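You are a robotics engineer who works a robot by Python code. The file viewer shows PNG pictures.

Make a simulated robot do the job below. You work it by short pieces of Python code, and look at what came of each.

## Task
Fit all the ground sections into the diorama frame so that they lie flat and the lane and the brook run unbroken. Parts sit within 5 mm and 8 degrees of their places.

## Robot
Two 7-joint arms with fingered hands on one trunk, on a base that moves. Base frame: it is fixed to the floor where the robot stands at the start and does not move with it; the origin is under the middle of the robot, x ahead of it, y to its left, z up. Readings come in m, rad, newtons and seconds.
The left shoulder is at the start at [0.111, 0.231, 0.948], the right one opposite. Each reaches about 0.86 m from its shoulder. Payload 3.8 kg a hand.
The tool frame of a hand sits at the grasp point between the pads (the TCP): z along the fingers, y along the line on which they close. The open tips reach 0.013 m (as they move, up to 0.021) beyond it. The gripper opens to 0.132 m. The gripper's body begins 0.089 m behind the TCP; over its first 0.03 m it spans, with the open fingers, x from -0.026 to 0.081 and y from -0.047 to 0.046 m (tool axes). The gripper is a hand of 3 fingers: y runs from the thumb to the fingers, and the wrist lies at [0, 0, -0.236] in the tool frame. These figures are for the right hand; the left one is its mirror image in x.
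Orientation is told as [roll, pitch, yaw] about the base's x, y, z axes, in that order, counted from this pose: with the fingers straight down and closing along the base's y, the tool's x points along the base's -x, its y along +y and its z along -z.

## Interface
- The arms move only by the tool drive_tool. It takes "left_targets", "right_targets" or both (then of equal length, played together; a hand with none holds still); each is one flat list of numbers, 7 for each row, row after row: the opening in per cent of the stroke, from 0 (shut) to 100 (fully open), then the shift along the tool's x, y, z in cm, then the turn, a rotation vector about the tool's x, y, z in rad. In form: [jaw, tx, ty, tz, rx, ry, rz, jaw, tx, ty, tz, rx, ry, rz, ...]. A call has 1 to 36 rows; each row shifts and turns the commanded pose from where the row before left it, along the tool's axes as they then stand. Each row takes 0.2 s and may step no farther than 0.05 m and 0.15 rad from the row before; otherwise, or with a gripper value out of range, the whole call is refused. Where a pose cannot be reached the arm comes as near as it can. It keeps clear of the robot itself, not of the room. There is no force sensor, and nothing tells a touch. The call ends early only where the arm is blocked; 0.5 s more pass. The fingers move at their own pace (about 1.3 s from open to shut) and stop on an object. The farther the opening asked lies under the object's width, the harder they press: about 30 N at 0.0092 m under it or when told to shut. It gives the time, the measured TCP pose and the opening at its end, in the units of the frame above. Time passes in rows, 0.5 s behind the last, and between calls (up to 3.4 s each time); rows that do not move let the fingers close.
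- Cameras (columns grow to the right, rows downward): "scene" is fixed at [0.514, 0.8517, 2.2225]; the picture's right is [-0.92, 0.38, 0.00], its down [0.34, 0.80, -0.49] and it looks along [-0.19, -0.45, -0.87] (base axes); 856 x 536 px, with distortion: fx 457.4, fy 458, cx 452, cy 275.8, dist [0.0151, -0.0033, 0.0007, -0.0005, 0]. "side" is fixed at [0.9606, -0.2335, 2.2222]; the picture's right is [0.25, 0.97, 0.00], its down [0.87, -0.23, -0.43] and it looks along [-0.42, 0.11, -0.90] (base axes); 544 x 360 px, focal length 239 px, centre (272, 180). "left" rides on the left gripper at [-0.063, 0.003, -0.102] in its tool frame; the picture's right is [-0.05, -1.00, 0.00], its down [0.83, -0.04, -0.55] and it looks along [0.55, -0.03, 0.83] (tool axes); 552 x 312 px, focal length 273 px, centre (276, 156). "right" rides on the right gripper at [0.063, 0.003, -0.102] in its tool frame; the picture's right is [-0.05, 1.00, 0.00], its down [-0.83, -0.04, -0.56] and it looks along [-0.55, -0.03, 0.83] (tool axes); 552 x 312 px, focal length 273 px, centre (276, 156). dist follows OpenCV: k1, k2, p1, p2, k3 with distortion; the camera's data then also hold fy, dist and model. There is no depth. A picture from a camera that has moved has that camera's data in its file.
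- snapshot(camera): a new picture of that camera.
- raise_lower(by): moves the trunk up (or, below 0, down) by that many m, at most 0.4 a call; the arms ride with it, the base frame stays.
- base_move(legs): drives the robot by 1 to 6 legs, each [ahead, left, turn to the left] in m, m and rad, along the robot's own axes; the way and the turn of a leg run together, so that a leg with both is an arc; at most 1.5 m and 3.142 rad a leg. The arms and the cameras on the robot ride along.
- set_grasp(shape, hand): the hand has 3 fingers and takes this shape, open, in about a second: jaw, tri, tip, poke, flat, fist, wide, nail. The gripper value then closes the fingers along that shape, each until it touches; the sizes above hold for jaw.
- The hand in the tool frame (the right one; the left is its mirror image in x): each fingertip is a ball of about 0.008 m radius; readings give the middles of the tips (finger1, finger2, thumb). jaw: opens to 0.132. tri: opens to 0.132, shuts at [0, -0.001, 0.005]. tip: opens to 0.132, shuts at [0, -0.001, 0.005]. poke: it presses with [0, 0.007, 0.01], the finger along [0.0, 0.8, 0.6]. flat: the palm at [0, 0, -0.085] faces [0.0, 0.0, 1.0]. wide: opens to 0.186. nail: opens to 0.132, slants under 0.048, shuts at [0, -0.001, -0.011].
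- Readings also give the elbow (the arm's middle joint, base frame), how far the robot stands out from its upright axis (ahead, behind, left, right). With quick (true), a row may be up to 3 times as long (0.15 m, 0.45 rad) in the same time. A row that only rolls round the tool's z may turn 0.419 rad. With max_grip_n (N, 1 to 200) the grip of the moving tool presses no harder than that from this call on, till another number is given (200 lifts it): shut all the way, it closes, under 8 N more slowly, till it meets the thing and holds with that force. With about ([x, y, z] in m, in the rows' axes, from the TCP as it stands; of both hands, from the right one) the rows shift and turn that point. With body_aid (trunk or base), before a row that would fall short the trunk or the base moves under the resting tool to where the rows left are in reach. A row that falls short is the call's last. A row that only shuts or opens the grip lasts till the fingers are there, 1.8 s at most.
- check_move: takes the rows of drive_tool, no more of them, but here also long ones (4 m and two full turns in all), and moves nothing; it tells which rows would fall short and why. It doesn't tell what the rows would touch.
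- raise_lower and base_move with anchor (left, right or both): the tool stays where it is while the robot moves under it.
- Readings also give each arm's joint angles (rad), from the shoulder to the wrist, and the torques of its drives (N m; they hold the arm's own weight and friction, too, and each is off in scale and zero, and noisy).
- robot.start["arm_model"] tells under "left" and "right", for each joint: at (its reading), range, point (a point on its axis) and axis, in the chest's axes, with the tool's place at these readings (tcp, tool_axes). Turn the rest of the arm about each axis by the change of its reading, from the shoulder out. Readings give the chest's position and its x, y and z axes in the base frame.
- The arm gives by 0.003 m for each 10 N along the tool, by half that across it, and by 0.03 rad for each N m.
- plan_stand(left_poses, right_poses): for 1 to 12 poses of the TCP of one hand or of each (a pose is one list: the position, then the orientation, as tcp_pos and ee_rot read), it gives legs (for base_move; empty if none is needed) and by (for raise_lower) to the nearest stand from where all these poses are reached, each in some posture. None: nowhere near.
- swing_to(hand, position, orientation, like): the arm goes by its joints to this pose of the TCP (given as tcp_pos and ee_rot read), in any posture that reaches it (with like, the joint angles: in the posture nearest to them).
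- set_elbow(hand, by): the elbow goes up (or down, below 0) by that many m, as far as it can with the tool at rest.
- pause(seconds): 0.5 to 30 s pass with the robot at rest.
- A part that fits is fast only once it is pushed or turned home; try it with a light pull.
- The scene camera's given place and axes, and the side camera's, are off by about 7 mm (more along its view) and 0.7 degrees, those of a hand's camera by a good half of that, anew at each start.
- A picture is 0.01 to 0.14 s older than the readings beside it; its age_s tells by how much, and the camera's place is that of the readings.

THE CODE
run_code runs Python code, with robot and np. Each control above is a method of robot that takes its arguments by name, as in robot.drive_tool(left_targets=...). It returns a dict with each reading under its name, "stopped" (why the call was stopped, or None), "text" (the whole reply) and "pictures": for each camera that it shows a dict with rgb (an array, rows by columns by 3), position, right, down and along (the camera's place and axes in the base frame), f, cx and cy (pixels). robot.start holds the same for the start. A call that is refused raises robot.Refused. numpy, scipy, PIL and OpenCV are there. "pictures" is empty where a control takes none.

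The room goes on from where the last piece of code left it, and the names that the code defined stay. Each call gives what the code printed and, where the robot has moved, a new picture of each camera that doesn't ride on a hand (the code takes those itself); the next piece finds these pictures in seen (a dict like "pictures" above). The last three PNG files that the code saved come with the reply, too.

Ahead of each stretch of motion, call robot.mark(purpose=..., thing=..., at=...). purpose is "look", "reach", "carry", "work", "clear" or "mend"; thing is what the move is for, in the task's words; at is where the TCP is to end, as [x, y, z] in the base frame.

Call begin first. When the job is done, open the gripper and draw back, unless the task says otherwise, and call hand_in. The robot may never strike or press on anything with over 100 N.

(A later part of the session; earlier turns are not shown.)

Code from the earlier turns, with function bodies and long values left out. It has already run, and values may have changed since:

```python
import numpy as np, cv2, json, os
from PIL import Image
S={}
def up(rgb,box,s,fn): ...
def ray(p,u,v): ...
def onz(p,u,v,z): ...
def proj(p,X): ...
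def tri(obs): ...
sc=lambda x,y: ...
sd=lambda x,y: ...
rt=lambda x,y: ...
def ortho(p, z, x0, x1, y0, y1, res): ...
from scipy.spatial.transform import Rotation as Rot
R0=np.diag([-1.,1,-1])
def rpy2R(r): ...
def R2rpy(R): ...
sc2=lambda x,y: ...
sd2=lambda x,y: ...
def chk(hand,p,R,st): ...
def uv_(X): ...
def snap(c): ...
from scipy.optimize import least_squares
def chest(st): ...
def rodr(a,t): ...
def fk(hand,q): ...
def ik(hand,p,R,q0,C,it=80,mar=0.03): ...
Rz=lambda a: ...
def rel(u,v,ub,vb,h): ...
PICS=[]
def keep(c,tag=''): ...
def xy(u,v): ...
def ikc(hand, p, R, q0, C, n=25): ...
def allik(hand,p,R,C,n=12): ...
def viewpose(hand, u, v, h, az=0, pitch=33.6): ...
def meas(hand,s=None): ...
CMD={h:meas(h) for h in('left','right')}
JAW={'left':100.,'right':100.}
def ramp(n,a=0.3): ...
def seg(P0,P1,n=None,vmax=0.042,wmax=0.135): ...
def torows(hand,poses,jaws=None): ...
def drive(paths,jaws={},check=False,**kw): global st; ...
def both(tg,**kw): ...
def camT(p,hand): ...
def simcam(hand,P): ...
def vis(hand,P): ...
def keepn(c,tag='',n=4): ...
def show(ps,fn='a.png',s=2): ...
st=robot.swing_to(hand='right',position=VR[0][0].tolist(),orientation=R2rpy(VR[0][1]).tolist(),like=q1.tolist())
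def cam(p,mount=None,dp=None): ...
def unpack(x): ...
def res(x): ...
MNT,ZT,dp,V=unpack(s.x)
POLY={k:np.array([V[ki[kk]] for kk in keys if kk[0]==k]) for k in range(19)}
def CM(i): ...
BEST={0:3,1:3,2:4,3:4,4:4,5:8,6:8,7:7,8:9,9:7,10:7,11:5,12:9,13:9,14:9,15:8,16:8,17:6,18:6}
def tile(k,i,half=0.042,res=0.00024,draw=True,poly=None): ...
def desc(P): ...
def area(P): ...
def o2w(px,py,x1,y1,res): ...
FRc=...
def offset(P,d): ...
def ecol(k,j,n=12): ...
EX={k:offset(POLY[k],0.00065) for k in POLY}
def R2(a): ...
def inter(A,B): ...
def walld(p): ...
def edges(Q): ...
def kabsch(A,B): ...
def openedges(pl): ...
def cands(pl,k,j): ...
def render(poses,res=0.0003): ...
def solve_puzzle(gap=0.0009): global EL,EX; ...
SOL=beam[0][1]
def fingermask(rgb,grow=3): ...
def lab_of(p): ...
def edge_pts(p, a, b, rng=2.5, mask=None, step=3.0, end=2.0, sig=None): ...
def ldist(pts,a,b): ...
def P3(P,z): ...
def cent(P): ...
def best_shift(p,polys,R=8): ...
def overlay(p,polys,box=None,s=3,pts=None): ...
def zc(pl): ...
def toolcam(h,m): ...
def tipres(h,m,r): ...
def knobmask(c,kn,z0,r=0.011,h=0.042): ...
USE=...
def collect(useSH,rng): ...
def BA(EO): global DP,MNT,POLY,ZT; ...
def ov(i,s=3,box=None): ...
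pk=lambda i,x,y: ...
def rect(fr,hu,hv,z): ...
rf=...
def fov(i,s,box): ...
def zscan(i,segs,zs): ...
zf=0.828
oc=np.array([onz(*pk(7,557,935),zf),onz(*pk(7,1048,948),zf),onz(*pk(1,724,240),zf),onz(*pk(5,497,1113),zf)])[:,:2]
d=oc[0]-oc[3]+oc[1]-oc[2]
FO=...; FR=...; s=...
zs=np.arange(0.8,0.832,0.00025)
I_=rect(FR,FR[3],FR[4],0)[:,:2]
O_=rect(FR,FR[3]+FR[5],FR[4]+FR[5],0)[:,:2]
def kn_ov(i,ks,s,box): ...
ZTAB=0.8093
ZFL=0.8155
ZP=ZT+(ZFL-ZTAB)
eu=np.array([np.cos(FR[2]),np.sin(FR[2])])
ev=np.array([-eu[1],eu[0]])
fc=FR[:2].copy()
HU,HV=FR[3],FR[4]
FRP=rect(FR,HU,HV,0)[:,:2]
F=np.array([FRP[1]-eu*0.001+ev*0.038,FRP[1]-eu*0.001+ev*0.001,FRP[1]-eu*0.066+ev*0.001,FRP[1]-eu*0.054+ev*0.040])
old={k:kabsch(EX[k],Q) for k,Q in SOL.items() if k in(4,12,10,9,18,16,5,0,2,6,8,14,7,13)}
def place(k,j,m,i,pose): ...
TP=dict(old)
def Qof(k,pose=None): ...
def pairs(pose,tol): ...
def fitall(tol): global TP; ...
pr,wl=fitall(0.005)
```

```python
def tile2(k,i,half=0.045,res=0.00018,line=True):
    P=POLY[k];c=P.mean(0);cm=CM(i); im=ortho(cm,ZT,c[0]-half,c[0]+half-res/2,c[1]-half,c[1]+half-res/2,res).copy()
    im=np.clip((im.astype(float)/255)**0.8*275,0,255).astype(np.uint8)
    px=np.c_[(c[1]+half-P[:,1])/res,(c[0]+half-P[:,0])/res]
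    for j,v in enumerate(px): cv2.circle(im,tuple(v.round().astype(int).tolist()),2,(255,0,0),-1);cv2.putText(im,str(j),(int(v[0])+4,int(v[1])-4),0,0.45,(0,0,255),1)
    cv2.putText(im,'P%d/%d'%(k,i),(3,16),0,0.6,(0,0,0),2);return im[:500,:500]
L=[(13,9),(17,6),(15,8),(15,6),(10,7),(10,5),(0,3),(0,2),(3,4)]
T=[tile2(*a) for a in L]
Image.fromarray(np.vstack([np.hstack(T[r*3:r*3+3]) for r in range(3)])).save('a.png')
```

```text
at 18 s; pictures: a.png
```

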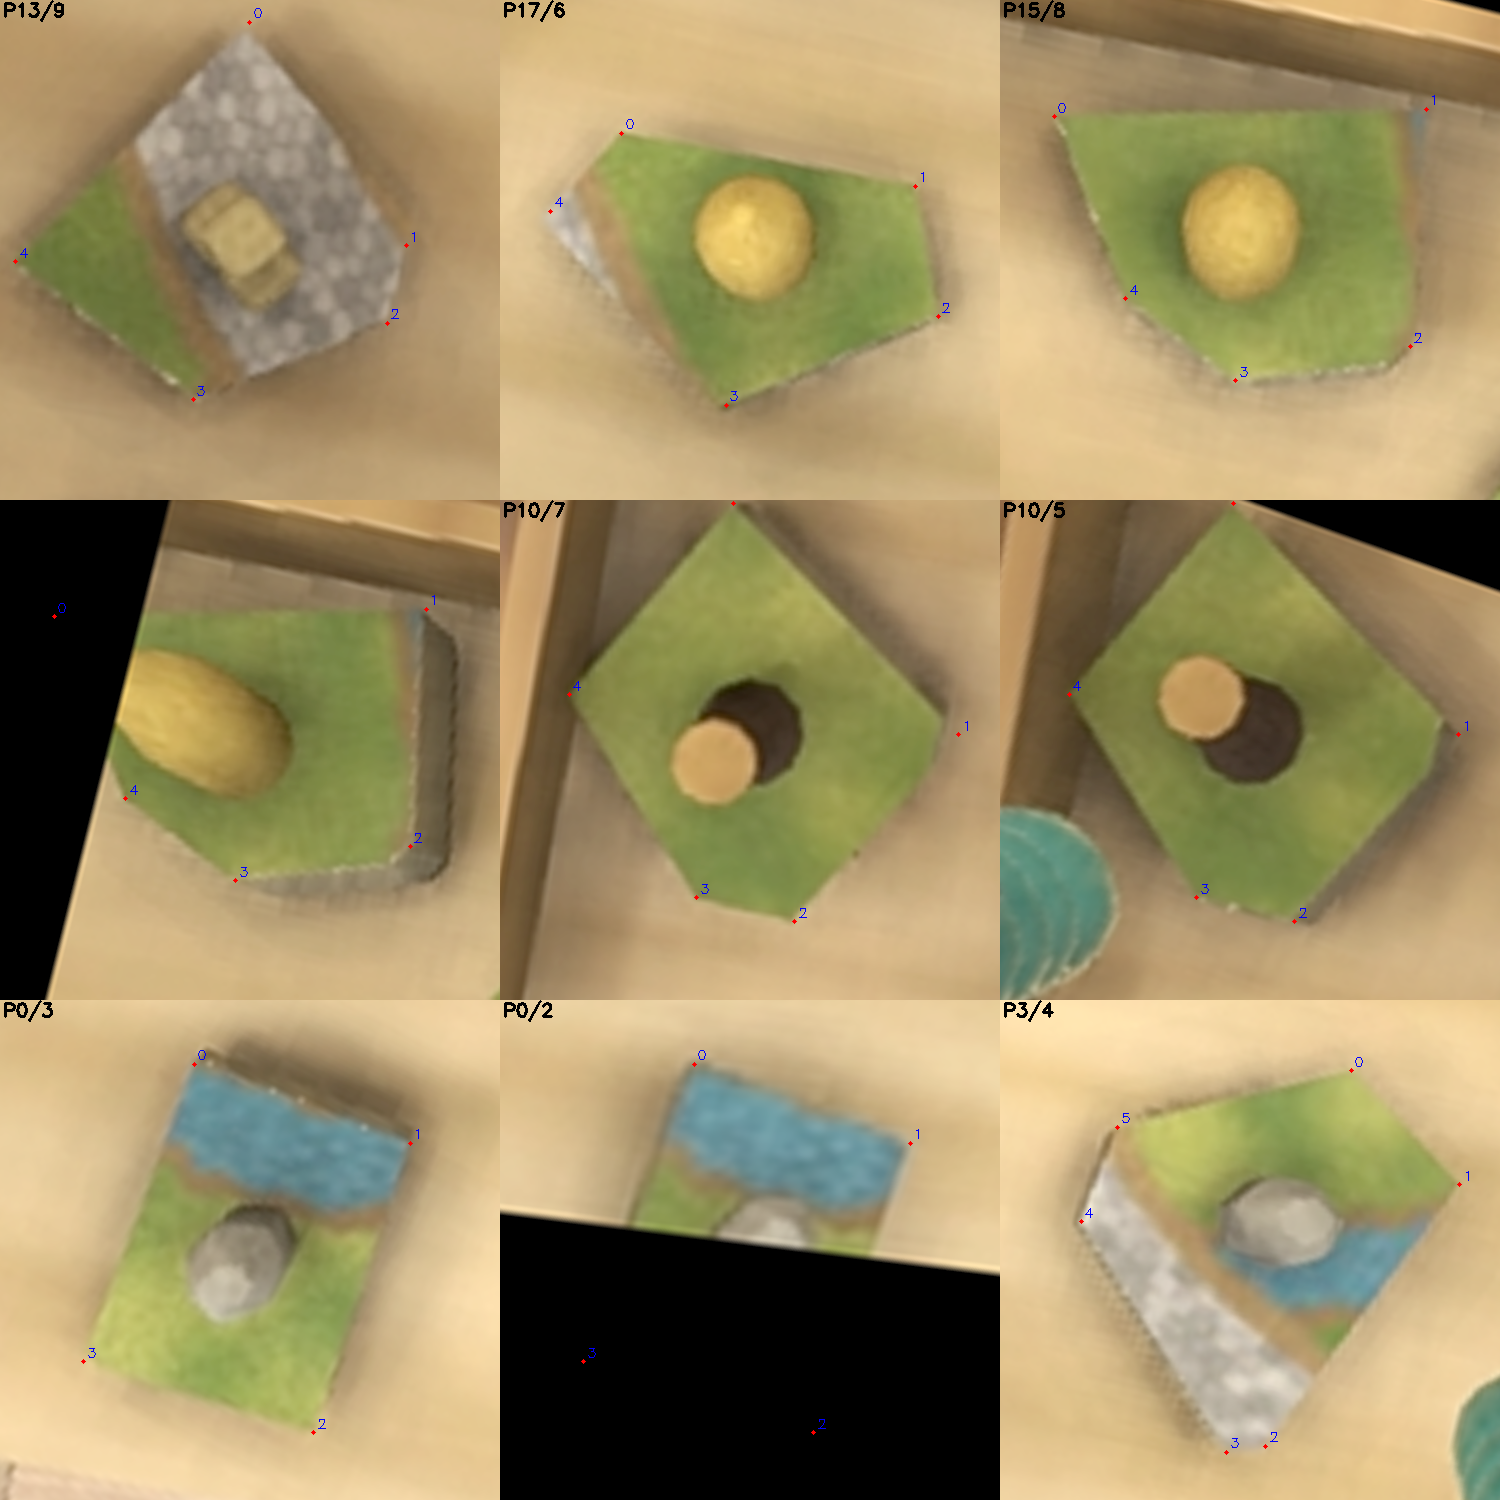

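```python
def tw(k,px,py,half=0.045,res=0.00018):
    c=POLY[k].mean(0);return np.array([c[0]+half-py*res,c[1]+half-px*res])
a,b=tw(13,246,26),tw(13,411,223);POLY[13][0]=a;POLY[13][1]=b
POLY[15]=np.vstack([POLY[15][:2],tw(15,411,345),tw(15,389,370),POLY[15][3:]])
POLY[10]=np.vstack([POLY[10][:1],tw(10,443,219),tw(10,427,267),POLY[10][2:]])
POLY[17][4]=tw(17,46,217)
EO=collect(False,1.2)
bad=((EO[:,1]==13)&(EO[:,2]==0))|((EO[:,1]==17)&(EO[:,2]==3))
BA(EO[~bad])
POLY[19]=np.array([FRP[1]-eu*0.0016+ev*0.0375,FRP[1]-eu*0.0016+ev*0.0016,FRP[1]-eu*0.0655+ev*0.0016,FRP[1]-eu*0.0555+ev*0.0405])
fitall(0.006);pr,wl=fitall(0.005)
for k,j,m,i in pr: print((k,j,m,i),np.round(ldist(np.array(edges(Qof(m))[i]),*edges(Qof(k))[j])*1000,1),end='; ')
print()
for k,j,w in wl: print((k,j,w),np.round([walld(v)[w]*1000 for v in edges(Qof(k))[j]],1),end='; ')
from scipy.optimize import linprog
def cheb(P):
    E=np.roll(P,-1,0)-P;n=np.c_[-E[:,1],E[:,0]];n/=np.linalg.norm(n,axis=1)[:,None]
    r=linprog([0,0,-1],A_ub=np.c_[n,np.ones(len(P))],b_ub=(n*P).sum(1),bounds=[(None,None)]*3);return r.x[:2]
KN={k:cheb(POLY[k]) for k in range(19)}
def kt(k,i,half=0.02,s=10):
    c=CM(i);uv=proj(c,np.r_[KN[k],ZT+0.008]);x0,y0=int(uv[0])-20,int(uv[1])-20;x0=max(0,x0);y0=max(0,y0);pl=[];a=np.linspace(0,2*np.pi,24)
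    for z,col,r in((0,(255,0,0),0.0095),(0.016,(0,255,255),0.007)):
        pl.append((proj(c,np.c_[KN[k][0]+r*np.cos(a),KN[k][1]+r*np.sin(a),np.full(24,ZT+z)]),col))
    im=overlay(PICS[i],pl,(x0,y0,x0+40,y0+40),7).copy();cv2.putText(im,'%d/%d'%(k,i),(3,16),0,0.6,(255,255,255),2);return im
T=[kt(k,BEST[k]) for k in range(19)]+[kt(14,8)]
Image.fromarray(np.vstack([np.hstack(T[r*5:r*5+5]) for r in range(4)])).save('a.png')
```

```text
mad 0.06515814884384938 ZT 0.820732924031189 rtip 0.008241190582634502 {'left': array([ 5. ,  4.5, -1.8,  4.5, -2.8, -1.2]), 'right': array([ 1.6, -0.6, 11. , -5.2, 10.7, -4.1])}
sd [0.4 0.5 0.7 1.8 1.6 1.2 0.3 0.4 0.7 1.1 0.9 0.9 0.7 0.3]
[[ 0.4  0.3  0.2  0.2 -0.7  0.5]
 [ 0.4  0.6  0.1  0.7 -0.5 -0.3]
 [-0.4  0.4  0.1  0.5  0.2  0.1]
 [-0.2  0.5 -0.2  0.3  0.1  0. ]
 [ 0.8 -0.6 -0.1 -0.3 -0.5 -0.5]
 [-0.6 -0.3 -0.1 -0.3  0.4  0.2]
 [-0.2 -0.2 -0.5  0.1 -0.  -0. ]
 [ 0.4  0.2  0.4  0.2 -0.5  0. ]
 [ 1.   0.4 -0.3  0.5 -0.5  0.2]
 [-0.7  0.9  0.3  0.1  0.6  0.1]]
[-0.7 -0.4 -0.4 -0.4 -0.4  0.2  0.1 -0.3 -0.7  0.5  0.4  0.  -0.2 -0.3] [-0.8 -0.3 -0.1  0.2  0.3  0.5  0.6  0.3  0.   0.5  0.6  0.4  0.3  0.3]
40 18 gap [0.70790831 1.53170326] rms 0.25271664223637563
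40 18 gap [0.70790831 1.53170323] rms 0.25271658935974983
(0, 0, 15, 1) [0.1 2.4]; (0, 2, 9, 0) [1.1 0.4]; (0, 3, 2, 0) [0.6 0.7]; (1, 0, 14, 4) [0.7 0.7]; (1, 1, 7, 1) [0.8 0.7]; (1, 4, 13, 3) [0.8 1.1]; (2, 1, 18, 4) [0.4 0.8]; (2, 2, 16, 0) [0.7 0.5]; (2, 3, 6, 2) [0.8 0.6]; (2, 4, 3, 1) [0.6 0.6]; (3, 0, 15, 3) [0.6 0.7]; (3, 2, 6, 1) [-0.   1.5]; (3, 3, 14, 1) [0.6 0.7]; (3, 4, 13, 1) [0.9 0.1]; (3, 5, 17, 2) [0.7 0.6]; (4, 0, 12, 1) [0.7 0.6]; (4, 1, 18, 0) [1.  0.5]; (4, 2, 9, 2) [0.6 0.8]; (5, 0, 6, 4) [0.4 1.1]; (5, 1, 16, 3) [0.6 0.7]; (5, 2, 10, 1) [-0.   0.8]; (5, 3, 19, 2) [0.9 0.9]; (5, 5, 8, 3) [0.8 0.7]; (6, 0, 14, 2) [0.6 0.8]; (6, 3, 16, 4) [0.8 0.6]; (6, 5, 8, 2) [0.7 0.6]; (7, 2, 14, 3) [0.6 0.7]; (7, 4, 8, 1) [0.7 0.8]; (9, 3, 18, 5) [0.6 0.8]; (10, 0, 19, 3) [ 1.6 -0.2]; (10, 2, 16, 2) [0.6 0.8]; (10, 3, 18, 2) [0.9 0.8]; (10, 4, 12, 3) [0.5 0.8]; (11, 0, 15, 5) [0.6 0.6]; (11, 1, 17, 0) [0.8 0.8]; (12, 0, 18, 1) [0.8 0.3]; (13, 0, 17, 3) [1.5 0.9]; (13, 2, 14, 0) [1.  0.5]; (15, 4, 17, 1) [1.1 1.1]; (16, 1, 18, 3) [0.7 0.6]; 
(0, 1, 2) [1.3 1.6]; (1, 2, 3) [1.7 1.7]; (1, 3, 1) [1.4 1.6]; (4, 3, 2) [1.4 1.6]; (4, 4, 0) [1.6 1.5]; (5, 4, 3) [1.5 1.4]; (7, 0, 3) [1.3 1.7]; (8, 0, 3) [1.5 1.5]; (9, 1, 2) [1.3 1.7]; (10, 5, 0) [1.5 1.6]; (11, 2, 1) [1.6 1.3]; (11, 3, 2) [1.5 1.9]; (12, 2, 0) [1.6 0.9]; (13, 4, 1) [1.9 1.3]; (15, 0, 2) [1.8 1.4]; (17, 4, 1) [1.5 1.6]; (19, 0, 0) [1.6 1.6]; (19, 1, 3) [1.6 1.6];
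at 18 s; pictures: a.png
```

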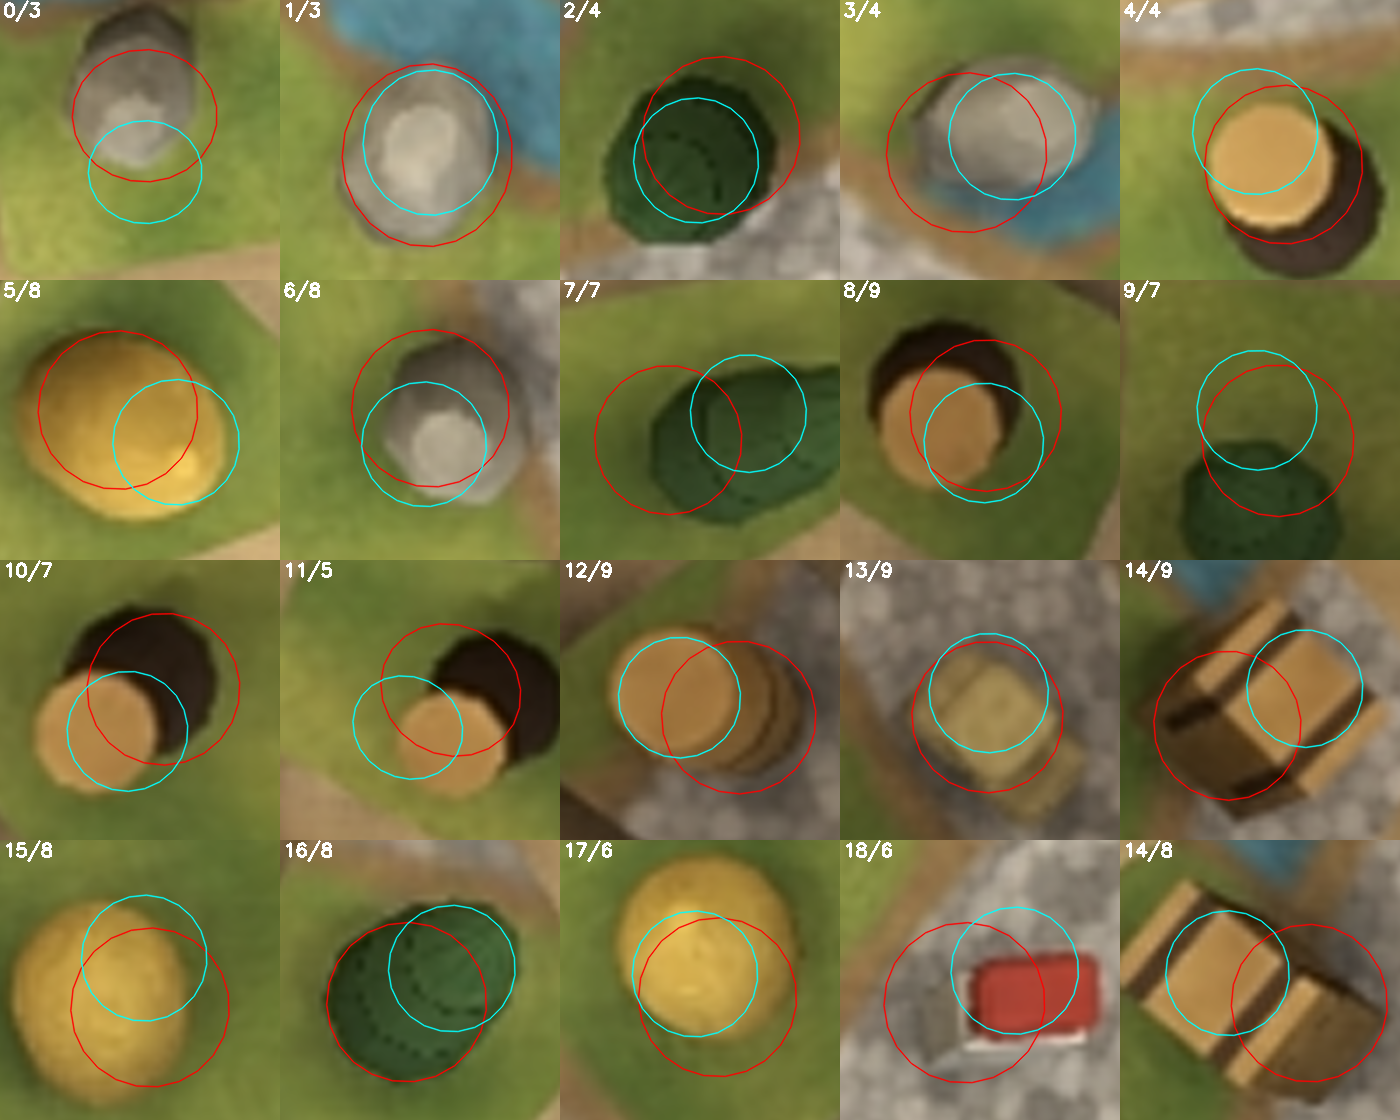

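```python
def kpx(k,i,X,Y):
    uv=proj(CM(i),np.r_[cheb(POLY[k]),ZT+0.008]);x0,y0=max(0,int(uv[0])-20),max(0,int(uv[1])-20)
    return x0+(X%280+.5)/7-.5,y0+(Y%280+.5)/7-.5
print('stump tops',[tri(o) for o in ([pk(4,450,184),pk(6,522,478)],[pk(7,627,804),pk(9,519,1050)],[pk(5,221,717),pk(7,377,1115)])])
print('crate',tri([(CM(9),*kpx(14,9,1293,697)),(CM(8),*kpx(14,8,1215,982))]))
print('tree apex',tri([pk(7,931,817),pk(2,807,994)]),tri([pk(6,201,194),pk(2,558,1067)]))
print('rock3',tri([pk(4,754,238),pk(6,826,528),pk(2,330,942)]),'post',tri([pk(6,770,184),pk(2,363,1047)]))
TYPE={0:'rock',1:'rock',3:'rock',6:'rock',2:'tree',7:'tree',9:'tree',16:'tree',4:'stump',8:'stump',10:'stump',11:'stump',5:'hay',15:'hay',17:'hay',12:'barrel',13:'bags',14:'crate',18:'post'}
base={0:(138,62),1:(418,163),2:(700,152),3:(985,128),4:(1303,198),5:(105,415),6:(455,403),7:(728,446),8:(945,396),9:(1262,520),10:(141,679),11:(500,696),12:(730,705),13:(997,737),15:(103,1020),16:(408,1000),17:(710,955)}
top={0:(135,128),1:(427,148),3:(1048,122),4:(1269,164),6:(449,448),8:(940,427),10:(95,732),11:(452,745),12:(672,690),13:(992,718),14:(1293,697),18:(1035,996)}
KN={}
for k in range(19):
    i=BEST[k];b=onz(CM(i),*kpx(k,i,*base[k]),ZT)[:2] if k in base else None;t=onz(CM(i),*kpx(k,i,*top[k]),ZT+0.0165)[:2] if k in top else None
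    KN[k]=np.mean([x for x in(b,t) if x is not None],0)
    print(k,TYPE[k],KN[k].round(4),None if b is None or t is None else ((t-b)*1000).round(1),((KN[k]-cent(POLY[k]))*1000).round(1))
T=[kt(k,BEST[k]) for k in range(19)]+[kt(14,8)]
Image.fromarray(np.vstack([np.hstack(T[r*5:r*5+5]) for r in range(4)])).save('a.png')
T=[kt(k,i) for k,i in[(0,0),(1,2),(2,2),(3,6),(4,6),(5,4),(6,2),(7,9),(8,7),(9,9),(15,6),(15,0),(16,6),(17,0),(18,0),(18,2),(14,0),(5,0),(3,0),(6,0)]]
Image.fromarray(np.vstack([np.hstack([cv2.copyMakeBorder(t,0,280-t.shape[0],0,280-t.shape[1],0) for t in T[r*5:r*5+5]]) for r in range(4)])).save('b.png')
```

```text
stump tops [(array([ 0.85785878, -0.41905359,  0.83827534]), [0.0002, 0.0002]), (array([0.94353711, 0.02914548, 0.83920813]), [0.0004, 0.0004]), (array([0.83461814, 0.14837039, 0.83978715]), [0.0, 0.0])]
crate (array([ 1.03146396, -0.13253717,  0.83679141]), [0.0001, 0.0001])
tree apex (array([ 0.9183451 , -0.08327288,  0.85339775]), [0.0003, 0.0003]) (array([ 0.98811946, -0.33259121,  0.85348102]), [0.0008, 0.0008])
rock3 (array([ 0.81124598, -0.5282888 ,  0.83607911]), [0.0012, 0.0009, 0.0017]) post (array([ 0.94609055, -0.53773208,  0.83825275]), [0.0, 0.0])
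0 rock [ 0.5654 -0.4099] [-1.1  1. ] [ 0.4 -0.3]
1 rock [ 0.6679 -0.4692] [-0.1 -0.7] [ 2.6 -1.2]
2 tree [ 0.7708 -0.3981] None [-2.   1.6]
3 rock [ 0.8109 -0.5284] [-1.7 -1.2] [ 1.8 -1.6]
4 stump [ 0.8586 -0.4189] [0.4 0.6] [-0.  -2.9]
5 hay [ 0.8827 -0.3275] None [0.4 1. ]
6 rock [ 0.8998 -0.2307] [-0.9  0.4] [ 0.5 -1. ]
7 tree [ 0.92   -0.0852] None [-3. -4.]
8 stump [0.9434 0.0292] [-0.5  0.1] [0.7 3.5]
9 tree [0.9449 0.104 ] None [-2.6  2.9]
10 stump [0.8345 0.1488] [-1.  1.] [-1.6  1.3]
11 stump [0.7141 0.1496] [-0.9  1.4] [-1.4 -6.4]
12 barrel [1.0377 0.1101] [-0.8 -0.3] [3.9 1.1]
13 bags [1.026 0.005] [-0.4  0.9] [-2.9 -2. ]
14 crate [ 1.0313 -0.1322] None [2.1 0.5]
15 hay [ 1.0325 -0.2548] None [-2.6  4. ]
16 tree [ 0.9891 -0.3333] None [-0.1 -1.8]
17 hay [ 0.9683 -0.4227] None [ 2.5 -0.9]
18 post [ 0.9462 -0.5379] None [-2.  -1.2]
at 18 s; pictures: a.png, b.png
```

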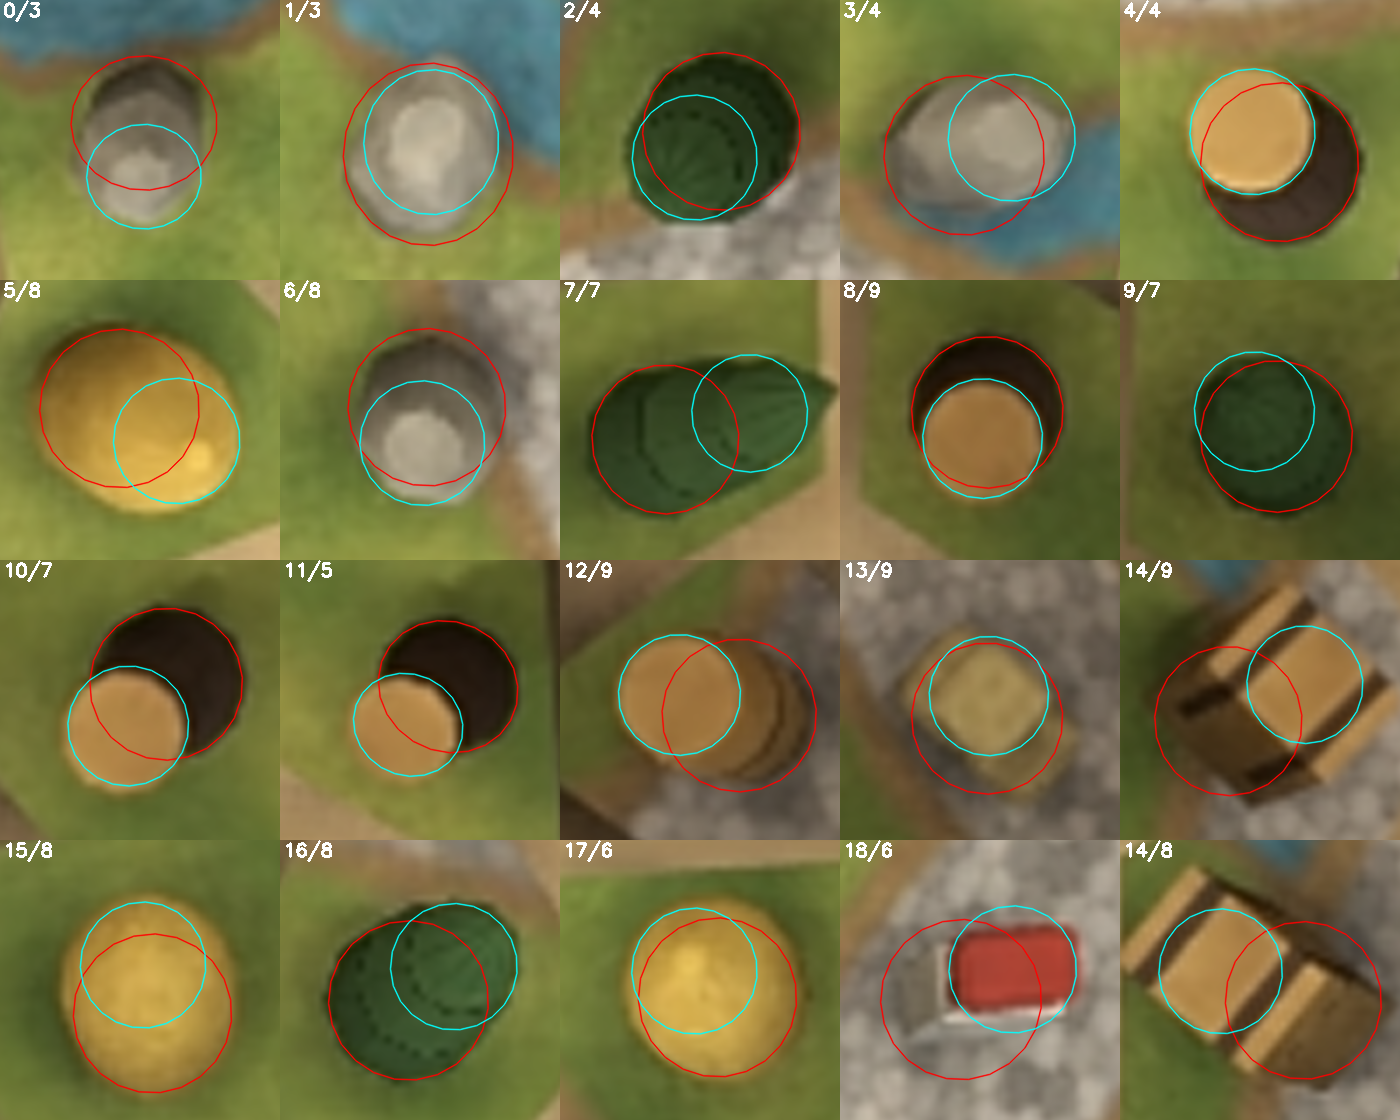

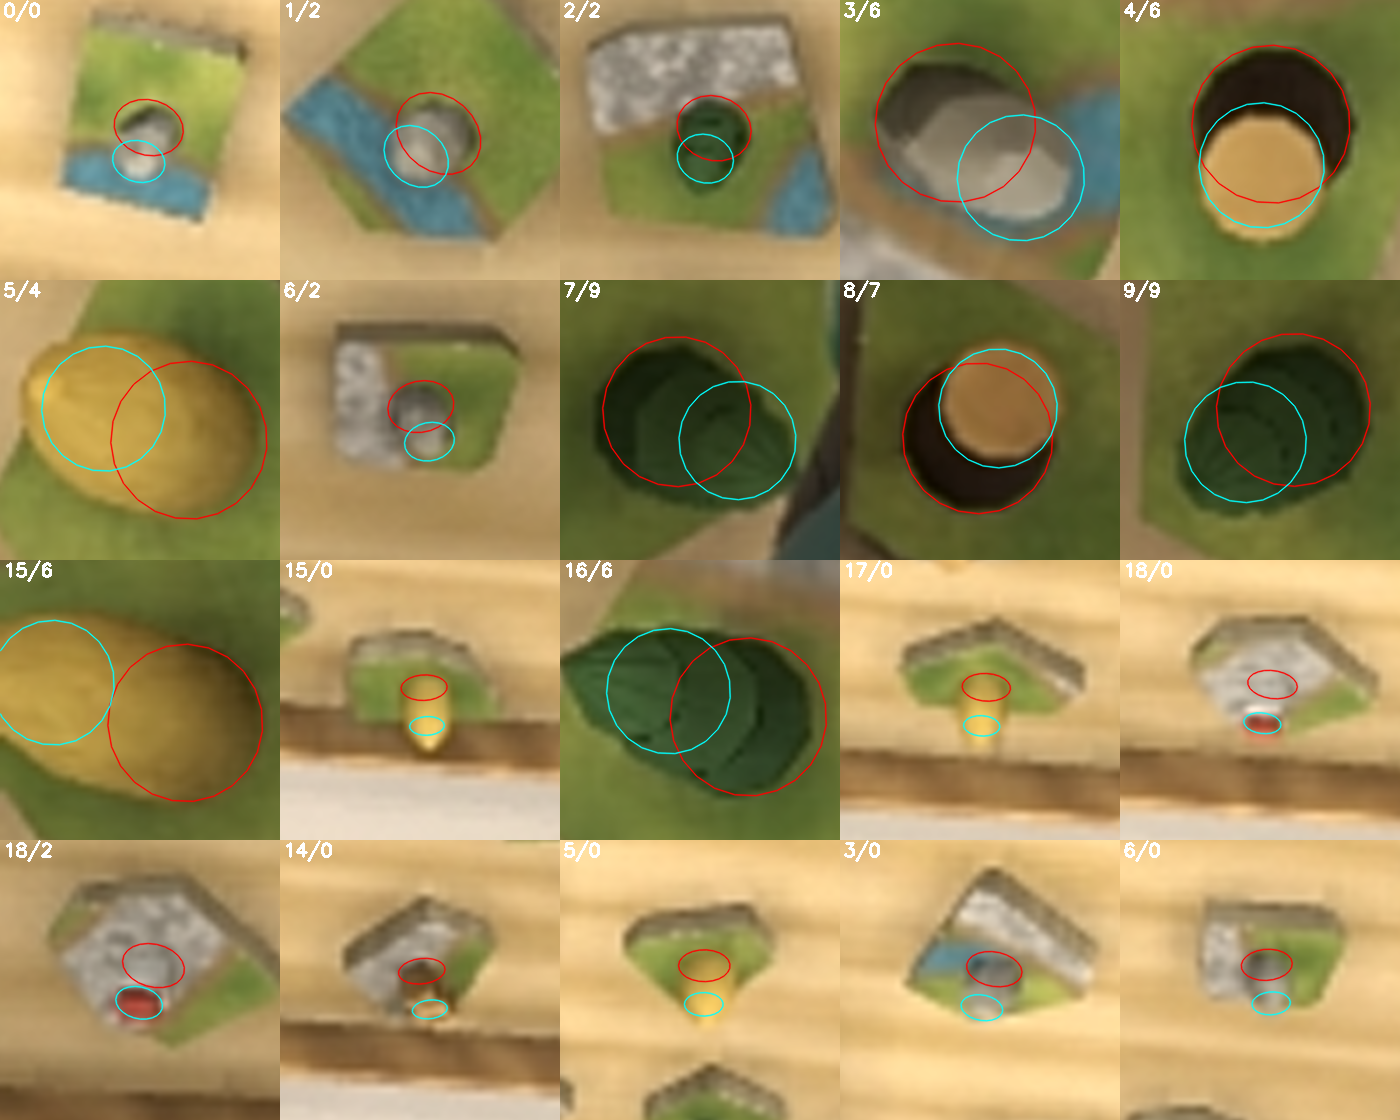

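```python
ZP=ZT+(ZFL-ZTAB)
wrap=lambda a:(a+np.pi)%(2*np.pi)-np.pi
def KT(k,pose=None):
    th,t=(pose or TP)[k];return R2(th)@KN[k]+t
def shoulders(x,y,h): return {s:np.array([x,y])+R2(h)@[0.095,0.24*(1 if s=='left' else -1)] for s in('left','right')}
bx,by,bh=st['robot x, y, heading']
A=shoulders(bx,by,bh);B=shoulders(bx,by,np.radians(12.5))
for k in [10,12,4,5,8,7,1,16,18,9,6,2,0,14,3,15,13,17,11]:
    f=lambda S_,h:'%.3f/%.3f'%(np.linalg.norm(KN[k]-S_[h]),np.linalg.norm(KT(k)-S_[h]))
    print(k,TYPE[k],'turn %4.0f'%np.degrees(wrap(TP[k][0])),KT(k).round(3),'A L',f(A,'left'),'R',f(A,'right'),'| B L',f(B,'left'),'R',f(B,'right'))
for k in (12,):
    for z in (0.835,0.86,0.88):
        print(z,drive({'left':[(np.r_[KN[k],z],rpy2R([0,0,0]))]},check=True))
for k in(18,14,15,13): r=robot.plan_stand(right_poses=[[*KN[k],0.835,0,0,3.14]]);print(k,r['legs'],r['by'])
```

```text
10 stump turn  -60 [ 0.831 -0.061] A L 0.429/0.518 R 0.591/0.481 | B L 0.506/0.591 R 0.516/0.405
12 barrel turn -146 [ 0.847 -0.022] A L 0.636/0.509 R 0.740/0.511 | B L 0.713/0.584 R 0.663/0.434
4 stump turn  -89 [0.853 0.031] A L 0.803/0.488 R 0.517/0.540 | B L 0.864/0.564 R 0.468/0.463
5 hay turn  147 [ 0.775 -0.092] A L 0.743/0.496 R 0.514/0.419 | B L 0.808/0.566 R 0.455/0.342
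8 stump turn  -61 [ 0.739 -0.091] A L 0.571/0.470 R 0.620/0.385 | B L 0.648/0.538 R 0.543/0.308
7 tree turn -103 [ 0.688 -0.08 ] A L 0.605/0.428 R 0.559/0.342 | B L 0.679/0.494 R 0.484/0.265
1 rock turn   50 [ 0.638 -0.067] A L 0.763/0.388 R 0.377/0.304 | B L 0.812/0.451 R 0.353/0.228
16 tree turn  130 [ 0.783 -0.046] A L 0.818/0.471 R 0.620/0.442 | B L 0.887/0.543 R 0.559/0.366
18 post turn   59 [ 0.805 -0.002] A L 0.950/0.463 R 0.647/0.481 | B L 1.012/0.537 R 0.605/0.405
9 tree turn -176 [0.816 0.047] A L 0.548/0.448 R 0.656/0.515 | B L 0.625/0.524 R 0.579/0.439
6 rock turn -178 [ 0.738 -0.046] A L 0.682/0.437 R 0.521/0.402 | B L 0.751/0.508 R 0.453/0.325
2 tree turn   92 [0.747 0.006] A L 0.740/0.411 R 0.428/0.436 | B L 0.797/0.484 R 0.382/0.360
0 rock turn -172 [0.758 0.057] A L 0.678/0.392 R 0.262/0.473 | B L 0.720/0.467 R 0.246/0.398
14 crate turn -157 [ 0.684 -0.042] A L 0.724/0.397 R 0.659/0.357 | B L 0.799/0.465 R 0.586/0.280
3 rock turn  131 [0.699 0.01 ] A L 0.874/0.371 R 0.527/0.398 | B L 0.929/0.443 R 0.494/0.323
15 hay turn   79 [0.697 0.065] A L 0.797/0.336 R 0.654/0.432 | B L 0.869/0.411 R 0.588/0.359
13 bags turn  125 [ 0.643 -0.016] A L 0.657/0.350 R 0.687/0.338 | B L 0.733/0.417 R 0.611/0.263
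17 hay turn  122 [0.655 0.034] A L 0.871/0.322 R 0.621/0.380 | B L 0.936/0.393 R 0.568/0.308
11 stump turn   42 [0.652 0.066] A L 0.314/0.299 R 0.504/0.400 | B L 0.390/0.372 R 0.434/0.330
0.835 ['left hand would fall short: row 1 (row 1: the arm is stretched; short by 0.008 m and 0.035 rad; no clear posture reaches the last pose from here; it does with the base 0.1 m ahead and 0.0 to the left; it does with the tool turned by [0.0, -0.262, 0.0] rad about the base axes; with body_aid the robot looks for a place from which the rows are in reach)']
0.86 ['left hand would fall short: row 1 (row 1: the arm is stretched; short by 0.009 m and 0.035 rad; no clear posture reaches the last pose from here; it does with the base 0.1 m ahead and 0.0 to the left; it does with the tool turned by [0.0, -0.262, 0.0] rad about the base axes; with body_aid the robot looks for a place from which the rows are in reach)']
0.88 ['left hand would fall short: row 1 (row 1: the arm is stretched; short by 0.012 m and 0.07 rad; no clear posture reaches the last pose from here; it does with the base 0.1 m ahead and 0.0 to the left; it does with the tool turned by [0.0, -0.262, 0.0] rad about the base axes; with body_aid the robot looks for a place from which the rows are in reach)']
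18 [[-0.075, -0.45, 0.0], [0.0, 0.0, 1.047]] 0.0
14 [[0.45, 0.6, 0.0]] 0.0
15 [[0.0, 0.15, 0.0], [0.0, 0.0, 0.524]] 0.0
13 [[0.0, 0.15, 0.0], [0.0, 0.0, 1.047]] 0.0
at 18 s; pictures: scene, side
```

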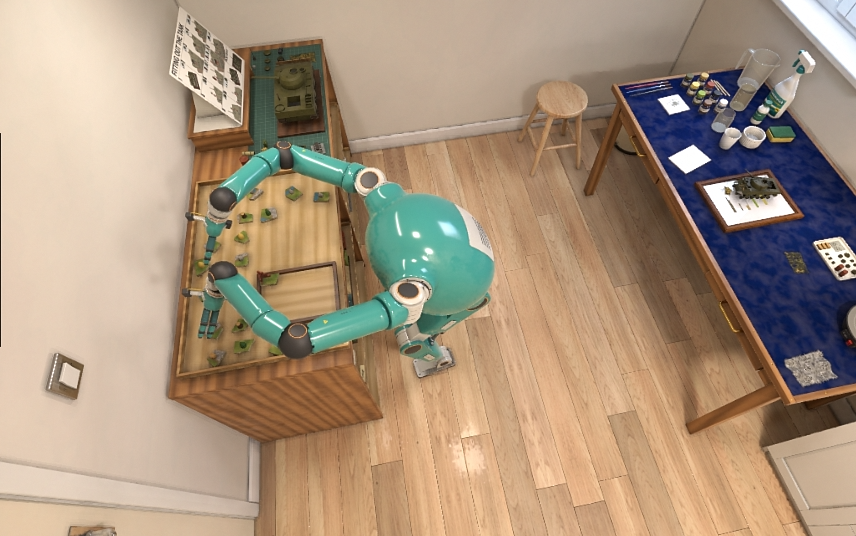

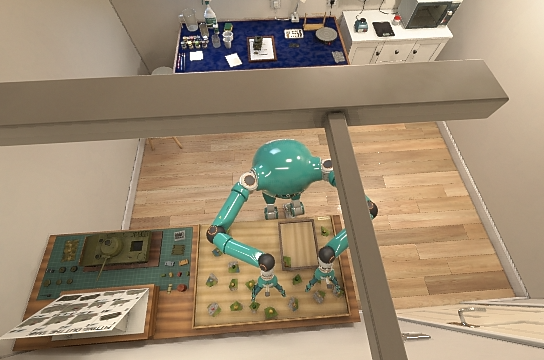

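```python
PROF={'stump':([0,4,18],[9.5,7.3,7]),'rock':([0,6,12,17],[8,8.5,7.5,4]),'tree':([0,8,16,24,33],[9.5,9,7.5,5,0.5]),'hay':([0,8,16,22,27],[10,10,8.5,5.5,1]),'barrel':([0,8,16],[7.5,8.3,7.5]),'bags':([0,8,16],[12,12,9]),'crate':([0,16],[12.5,12.5]),'post':([0,18],[8,8])}
RK={'stump':7.1,'rock':8,'tree':8.5,'hay':9.8,'barrel':8.2,'bags':6,'crate':9,'post':4.5}
def contact(k):
    t=TYPE[k];r=RK[t]
    if t in('bags','crate','post'):
        hl={'bags':10,'crate':9,'post':7}[t];yf=r+np.sqrt(8.2**2-(12.2-hl)**2)
    else: yf=np.sqrt((r+8.2)**2-12.2**2)
    yt=r+8.2;return (yf+yt-17)/1000,((yt-yf)/2-0.5)/1000   # opening, knob y in tool
GH=0.0142
def tcp_for(k,kxy,ztop,R): return np.r_[kxy,ztop+GH-0.0045]-R@np.array([0,contact(k)[1],0.0045])
def hand_spheres(p,R,op):
    o=[]
    for x,s in((0.0122,1),(-0.0122,1),(0,-1)):
        for h in(0,0.008,0.016,0.024,0.032,0.04,0.05): o.append(np.r_[p+R@[x,-0.0005+s*(0.0085+op/2+0.6*h),0.0045-h],0.0082+min(h,0.03)*0.12])
    return np.array(o)
def clear_knob(Sp,kxy,ztop,t):
    zz=np.linspace(0,PROF[t][0][-1],10);rr=np.interp(zz,*PROF[t])/1000;d=np.linalg.norm(Sp[:,:2]-kxy,axis=1)
    return (np.hypot(np.maximum(d[:,None]-rr,0),Sp[:,2:3]-ztop-zz/1000)-Sp[:,3:]).min()
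def clear_box(Sp,lo,hi):
    q=np.c_[(Sp[:,:2]-fc)@eu,(Sp[:,:2]-fc)@ev,Sp[:,2]];return (np.linalg.norm(np.maximum(np.maximum(np.array(lo)-q,q-np.array(hi)),0),axis=1)-Sp[:,3]).min()
w1=tri([pk(7,293,900),pk(9,192,750)]);
TL=[(onz(*pk(7,u,v),z)[:2]-fc)@np.c_[eu,ev] for u,v,z in[(322,900,ZTAB),(310,900,0.832),(293,900,0.832)]];TF=[(onz(*pk(8,u,v),z)[:2]-fc)@np.c_[eu,ev] for u,v,z in[(600,28,ZTAB),(600,8,0.832)]];print(TL,TF)
ORDER=[10,12,4,5,8,7,1,16,18,9,6,2,0,14,3,15,13,17,11]
def clearance(k,yaw,placed,tilt=None):
    op=contact(k)[0];Rp=rpy2R([0,0,yaw]);Sp=hand_spheres(tcp_for(k,KN[k],ZT,Rp),Rp,op+0.014)
    c1=min([clear_knob(Sp,KN[m],ZT,TYPE[m]) for m in range(19) if m!=k and m not in placed]+[clear_box(Sp,(-1,TL[0][1],0),(1,1,0.838)),clear_box(Sp,(TF[0][0],-1,0),(1,1,0.838))])
    Rq=Rz(TP[k][0])@Rp;Sq=hand_spheres(tcp_for(k,KT(k),ZP,Rq),Rq,op+0.007)
    c2=min([clear_knob(Sq,KT(m),ZP,TYPE[m]) for m in placed if m<19]+[clear_box(Sq,(0.113,-0.092,0),(0.123,-0.06,ZP+0.06)),clear_box(Sq,(0.08,-0.092,0),(0.123,-0.082,ZP+0.05))])
    return c1,c2
print('yaw   ',' '.join('%5d'%y for y in range(-180,180,20)))
for n,k in enumerate(ORDER):
    print('%2d %4.0f'%(k,np.degrees(wrap(TP[k][0]))),' '.join('%5s'%('%d/%d'%tuple(min(99,c*1000) for c in clearance(k,np.radians(y),ORDER[:n]))) for y in range(-180,180,20)))
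```

```text
[array([0.15004266, 0.21372542]), array([0.14870219, 0.20965495]), array([0.14850716, 0.21664345])] [array([ 0.37204071, -0.21986215]), array([ 0.36850834, -0.21793948])]
yaw     -180  -160  -140  -120  -100   -80   -60   -40   -20     0    20    40    60    80   100   120   140   160
10  -60   0/8   1/1  7/-1 16/-11 14/-6 7/-11  2/-4   1/7  1/15  1/18   1/4  2/-1  7/-3 14/-11 16/-5   7/8  1/20  0/19
12 -146  0/19  2/21  8/15  17/9  16/3   8/1   3/5   1/2   1/2   1/7  1/14  3/19  8/21 16/12  17/4   8/0   2/2  0/10
 4  -89 41/24 50/19 48/13 38/12 34/16 40/13 48/13 43/17 44/23 42/28 45/30 42/21 38/13 39/10 38/12 44/19 45/28 39/30
 5  147 44/17 52/22 58/14  51/1 49/-11 48/-9  53/3 47/13 46/15 46/20 47/12  54/2 55/-9 46/-10 48/-11 59/-6  52/4 44/13
 8  -61  20/2  26/9 37/15  35/9  36/3  35/0 36/-3  28/0  24/0 27/-3  24/0  29/3  33/9 32/15 38/10  47/2 36/-4 25/-4
 7 -103  78/6 68/10 61/18 61/28 60/29 63/23 71/16 79/10  82/9 87/13  76/9 64/10 58/16 59/22 67/28 77/28 77/18 85/10
 1   50  88/6  76/9  66/6  62/8 66/14 68/20 68/26 67/30 72/21 78/11  70/3  65/6 68/16 65/25 70/29 64/23 66/18 77/12
16  130 38/14  36/5  31/1  28/5 30/11  28/9  31/5  37/8 36/10  37/5  44/3  34/8  28/3  26/5  28/7 34/11  35/8  34/8
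18   59  51/8  42/7  36/6 34/10  35/6  34/4 36/11 42/18 51/11  60/6  51/7 42/12  36/5  34/4  36/6  42/4  51/8  60/5
 9 -176  17/6 20/12  28/3 39/-1  38/0  29/8  22/8  19/6 19/10  19/7  19/2  23/0  30/3  38/0  38/0  28/5  20/9  17/4
 6 -178  99/1  91/5 82/11  77/8  78/0  77/0  82/9  92/4  99/4  99/8  99/4  88/5  77/1  73/2  77/1  89/1  97/7  99/5
 2   92 80/14 81/13 81/18 87/13 96/10 99/14 99/12 99/17 90/11 80/12 77/17 82/13 93/13 99/16 99/12 99/14 93/13 84/14
 0 -172  99/9 99/18 99/20 99/11 99/10 99/16 99/10  99/6 99/11  99/6  99/9 99/14 99/13 99/14 99/13 99/18  99/9  99/3
14 -157 38/-2  29/6 22/14  19/9  21/8  19/4 22/-2 29/-8 39/-1 50/-9 38/-4  28/2 23/10  21/9  23/9  29/9  38/0 49/-8
 3  131  99/9  99/6  99/5 99/10 99/19 99/14  99/4  99/1  99/9  99/7  99/8 99/10  99/7 99/10  99/5  99/3  99/6  99/3
15   79 17/20  9/18  4/19  3/23  5/15  3/11  5/13  9/21 17/20 26/15 17/18  8/20  3/15  1/13  3/16  8/13 17/14 26/17
13  125 68/11 57/17 50/12 47/12  48/9  47/4  50/3  57/8 68/15 79/13 67/10 57/11  50/6  48/2  50/2  57/3  67/1  78/4
17  122  49/9  40/6  33/5  31/7 32/15 31/10  33/6 40/11 49/10  59/4  47/6 37/10  30/7  28/7  31/8 37/12  48/8  59/6
11   42 15/-6 18/-3  25/0  35/5  34/4  26/4 20/-3 17/-8 18/-5  18/0  17/7  20/2  27/3 34/-1 35/-5 25/-6 18/-1 14/-4
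at 18 s; pictures: none, as the robot has not moved
```

```python
YC={'left':np.radians(15),'right':np.radians(178)}
def yawof(R): 
    M=R@R0.T;return np.arctan2(M[1,0]-M[0,1],M[0,0]+M[1,1])
def uyaw(hand,R): return YC[hand]+wrap(yawof(R)-YC[hand])
ROLL=[0.36]
def arc(hand,P1,zc=None,up=0.02,down=0.012,P0=None,v=0.043,vv=0.022,via=None):
    p0,Ra=P0 or CMD[hand];p1,Rb=P1;zc=max(p0[2],p1[2]) if zc is None else zc
    dy=uyaw(hand,Rb)-uyaw(hand,Ra);rv=Rot.from_matrix(Ra.T@Rz(-dy)@Rb).as_rotvec()
    pure=np.linalg.norm(rv[:2])<1e-7 and abs(Ra[2,2])>1-1e-10;w=ROLL[0] if pure else 0.135
    L=np.linalg.norm(p1[:2]-p0[:2]);hc=min(0.07,L/2)/max(L,1e-9) if L>1e-6 else 0.5;S_=[];t=np.linspace(0,1,60)[1:]
    za=min(p0[2]+up,zc) if zc>p0[2] else p0[2];zb=min(p1[2]+down,zc) if zc>p1[2] else p1[2]
    if zc<p0[2]:
        S_=[(0,p0[2])]+[(x*(1-hc),p0[2]+(zc-p0[2])*x) for x in t]
    else:
        S_=[(0,p0[2])]+[(0,p0[2]+(za-p0[2])*x) for x in t]+[(hc*x*x,za+(zc-za)*(1-(1-x)**2)) for x in t]+[(hc+(1-2*hc)*x,zc) for x in t]
    S_+=[(1-hc*(1-x)**2,zc+(zb-zc)*x*x) for x in t]+[(1,zb+(p1[2]-zb)*x) for x in t];S_=np.array(S_)
    def pos(s,z):
        q=p0[:2]+np.multiply.outer(s,p1[:2]-p0[:2])
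        if via is not None:q=q+np.multiply.outer(4*s*(1-s),via)
        return np.c_[q,z]
    X=pos(S_[:,0],S_[:,1]);d=np.diff(X,axis=0);ds=np.diff(S_[:,0])
    cost=np.maximum(np.hypot(np.linalg.norm(d[:,:2],axis=1)/v,np.abs(d[:,2])/vv),ds*(abs(dy)+np.linalg.norm(rv))/w)+1e-9;T=np.r_[0,np.cumsum(cost)]
    def sample(n):
        a=min(0.5,2.2/n);tt=ramp(n,a)*T[-1];s=np.interp(tt,T,S_[:,0]);z=np.interp(tt,T,S_[:,1]);X=pos(s,z)
        return [(X[i],Rz(dy*s[i])@Ra@Rot.from_rotvec(rv*s[i]).as_matrix()) for i in range(n)]
    n=2
    while np.diff(np.r_[0,ramp(n,min(0.5,2.2/n))]).max()*T[-1]>1.03:n+=1
    return n,sample
def jawramp(hand,n,j1,a=0,b=None):
    b=n if b is None else b;return [JAW[hand]+(j1-JAW[hand])*np.clip((i+1-a)/max(1,b-a),0,1) for i in range(n)]
def pct(op): return float(np.clip(op/0.1318*100,0,100))
def drive(paths,jaws={},check=False,quiet=False,**kw):
    global st
    args={h+'_targets':torows(h,paths[h],jaws.get(h)) for h in paths}
    if check: return [l for l in robot.check_move(**args)['text'].split('\n') if 'fingertips' not in l]
    st=robot.drive_tool(**args,**kw)
    for h in paths:
        CMD[h]=paths[h][-1]
        if h in jaws: JAW[h]=jaws[h][-1]
    tail=[l for l in st['text'].split('\n') if (':' not in l[:32] or 'short' in l or 'stopp' in l) and 'joints allow' not in l]
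    if st['stopped'] or tail: print('!!',st['stopped'],tail)
    for h in paths:
        p,R=meas(h); dp=(p-CMD[h][0])*1000; dr=Rot.from_matrix(R@CMD[h][1].T).as_rotvec()*1000
        if not quiet: print(h,'t',st['time_s'],'pos',p.round(4),'err',dp.round(1),dr.round(0),'open',st[h+'_opening'],'q',np.round(st[h+'_joint angles'],2))
        if st['stopped'] or np.linalg.norm(dp)>8: CMD[h]=(p,R)
    if st['stopped']: raise RuntimeError('stopped')
    return st
def safe_drive(paths,jaws={},**kw):
    ck=drive(paths,jaws,check=True)
    if ck!=['every row is in reach']: raise RuntimeError(str(ck))
    return drive(paths,jaws,**kw)
CMD['right']=(CMD['right'][0],Rot.from_rotvec([-0.0045,0.0007,0.001]).as_matrix()@CMD['right'][1])
CMD['left']=(CMD['left'][0]+[-0.0003,0.0012,-0.001],Rot.from_rotvec([0.002,0.0013,0]).as_matrix()@CMD['left'][1])
YAW={10:120,12:72,4:230};HAND={10:'left',12:'left',4:'right'};TILT={}
def graspR(k):
    R=rpy2R([0,0,np.radians(YAW[k])]);return Rot.from_rotvec(TILT[k]).as_matrix()@R if k in TILT else R
def hoverP(k,h=0.03): R=graspR(k);return tcp_for(k,KN[k],ZT,R)+[0,0,h],R
def preop(k): return pct(contact(k)[0]+0.014)
print(contact(10),hoverP(10)[0])
nl,sl=arc('left',hoverP(10),zc=0.90);nr,sr=arc('right',hoverP(4),zc=0.90);n=max(nl,nr);print(nl,nr)
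robot.mark(purpose="reach",thing="ground section with a stump (far row, beside the fixed corner)",at=hoverP(10)[0].tolist())
safe_drive({'left':sl(n),'right':sr(n)},{'left':jawramp('left',n,preop(10),0,n-4),'right':jawramp('right',n,preop(4),0,n-4)})
print(st['left_fingertips'],st['right_fingertips'])
a=keepn('left','hover10');b=keepn('right','hover4')
Image.fromarray(np.vstack([overlay(p,[proj(CM(p['id']),P3(POLY[k],ZT))],None,2) for p,k in((a,10),(b,4))])).save('a.png')
```

```text
(np.float64(0.0075330926563096905), np.float64(0.0025334536718451526)) [0.83673032 0.15004815 0.86493292]
24 15
left t 23.2 pos [0.8376 0.1491 0.866 ] err [ 0.9 -0.9  1.1] [ 0. -2. -0.] open 0.0211 q [ 2.37  1.22 -1.6   1.8  -1.26  1.48  1.65]
right t 23.2 pos [ 0.856  -0.4178  0.8648] err [-0.7 -0.5 -0.1] [ 5. -3.  1.] open 0.0213 q [ 1.86  1.41 -1.02  1.36 -1.51  1.76 -2.11]
[[-0.0116, 0.0199, 0.0048], [0.012, 0.0196, 0.0055], [0.0004, -0.0203, 0.0037]] [[0.0115, 0.0188, 0.0051], [-0.0124, 0.0194, 0.0048], [0.0009, -0.0194, 0.0045]]
at 23 s; pictures: scene, side, a.png
```

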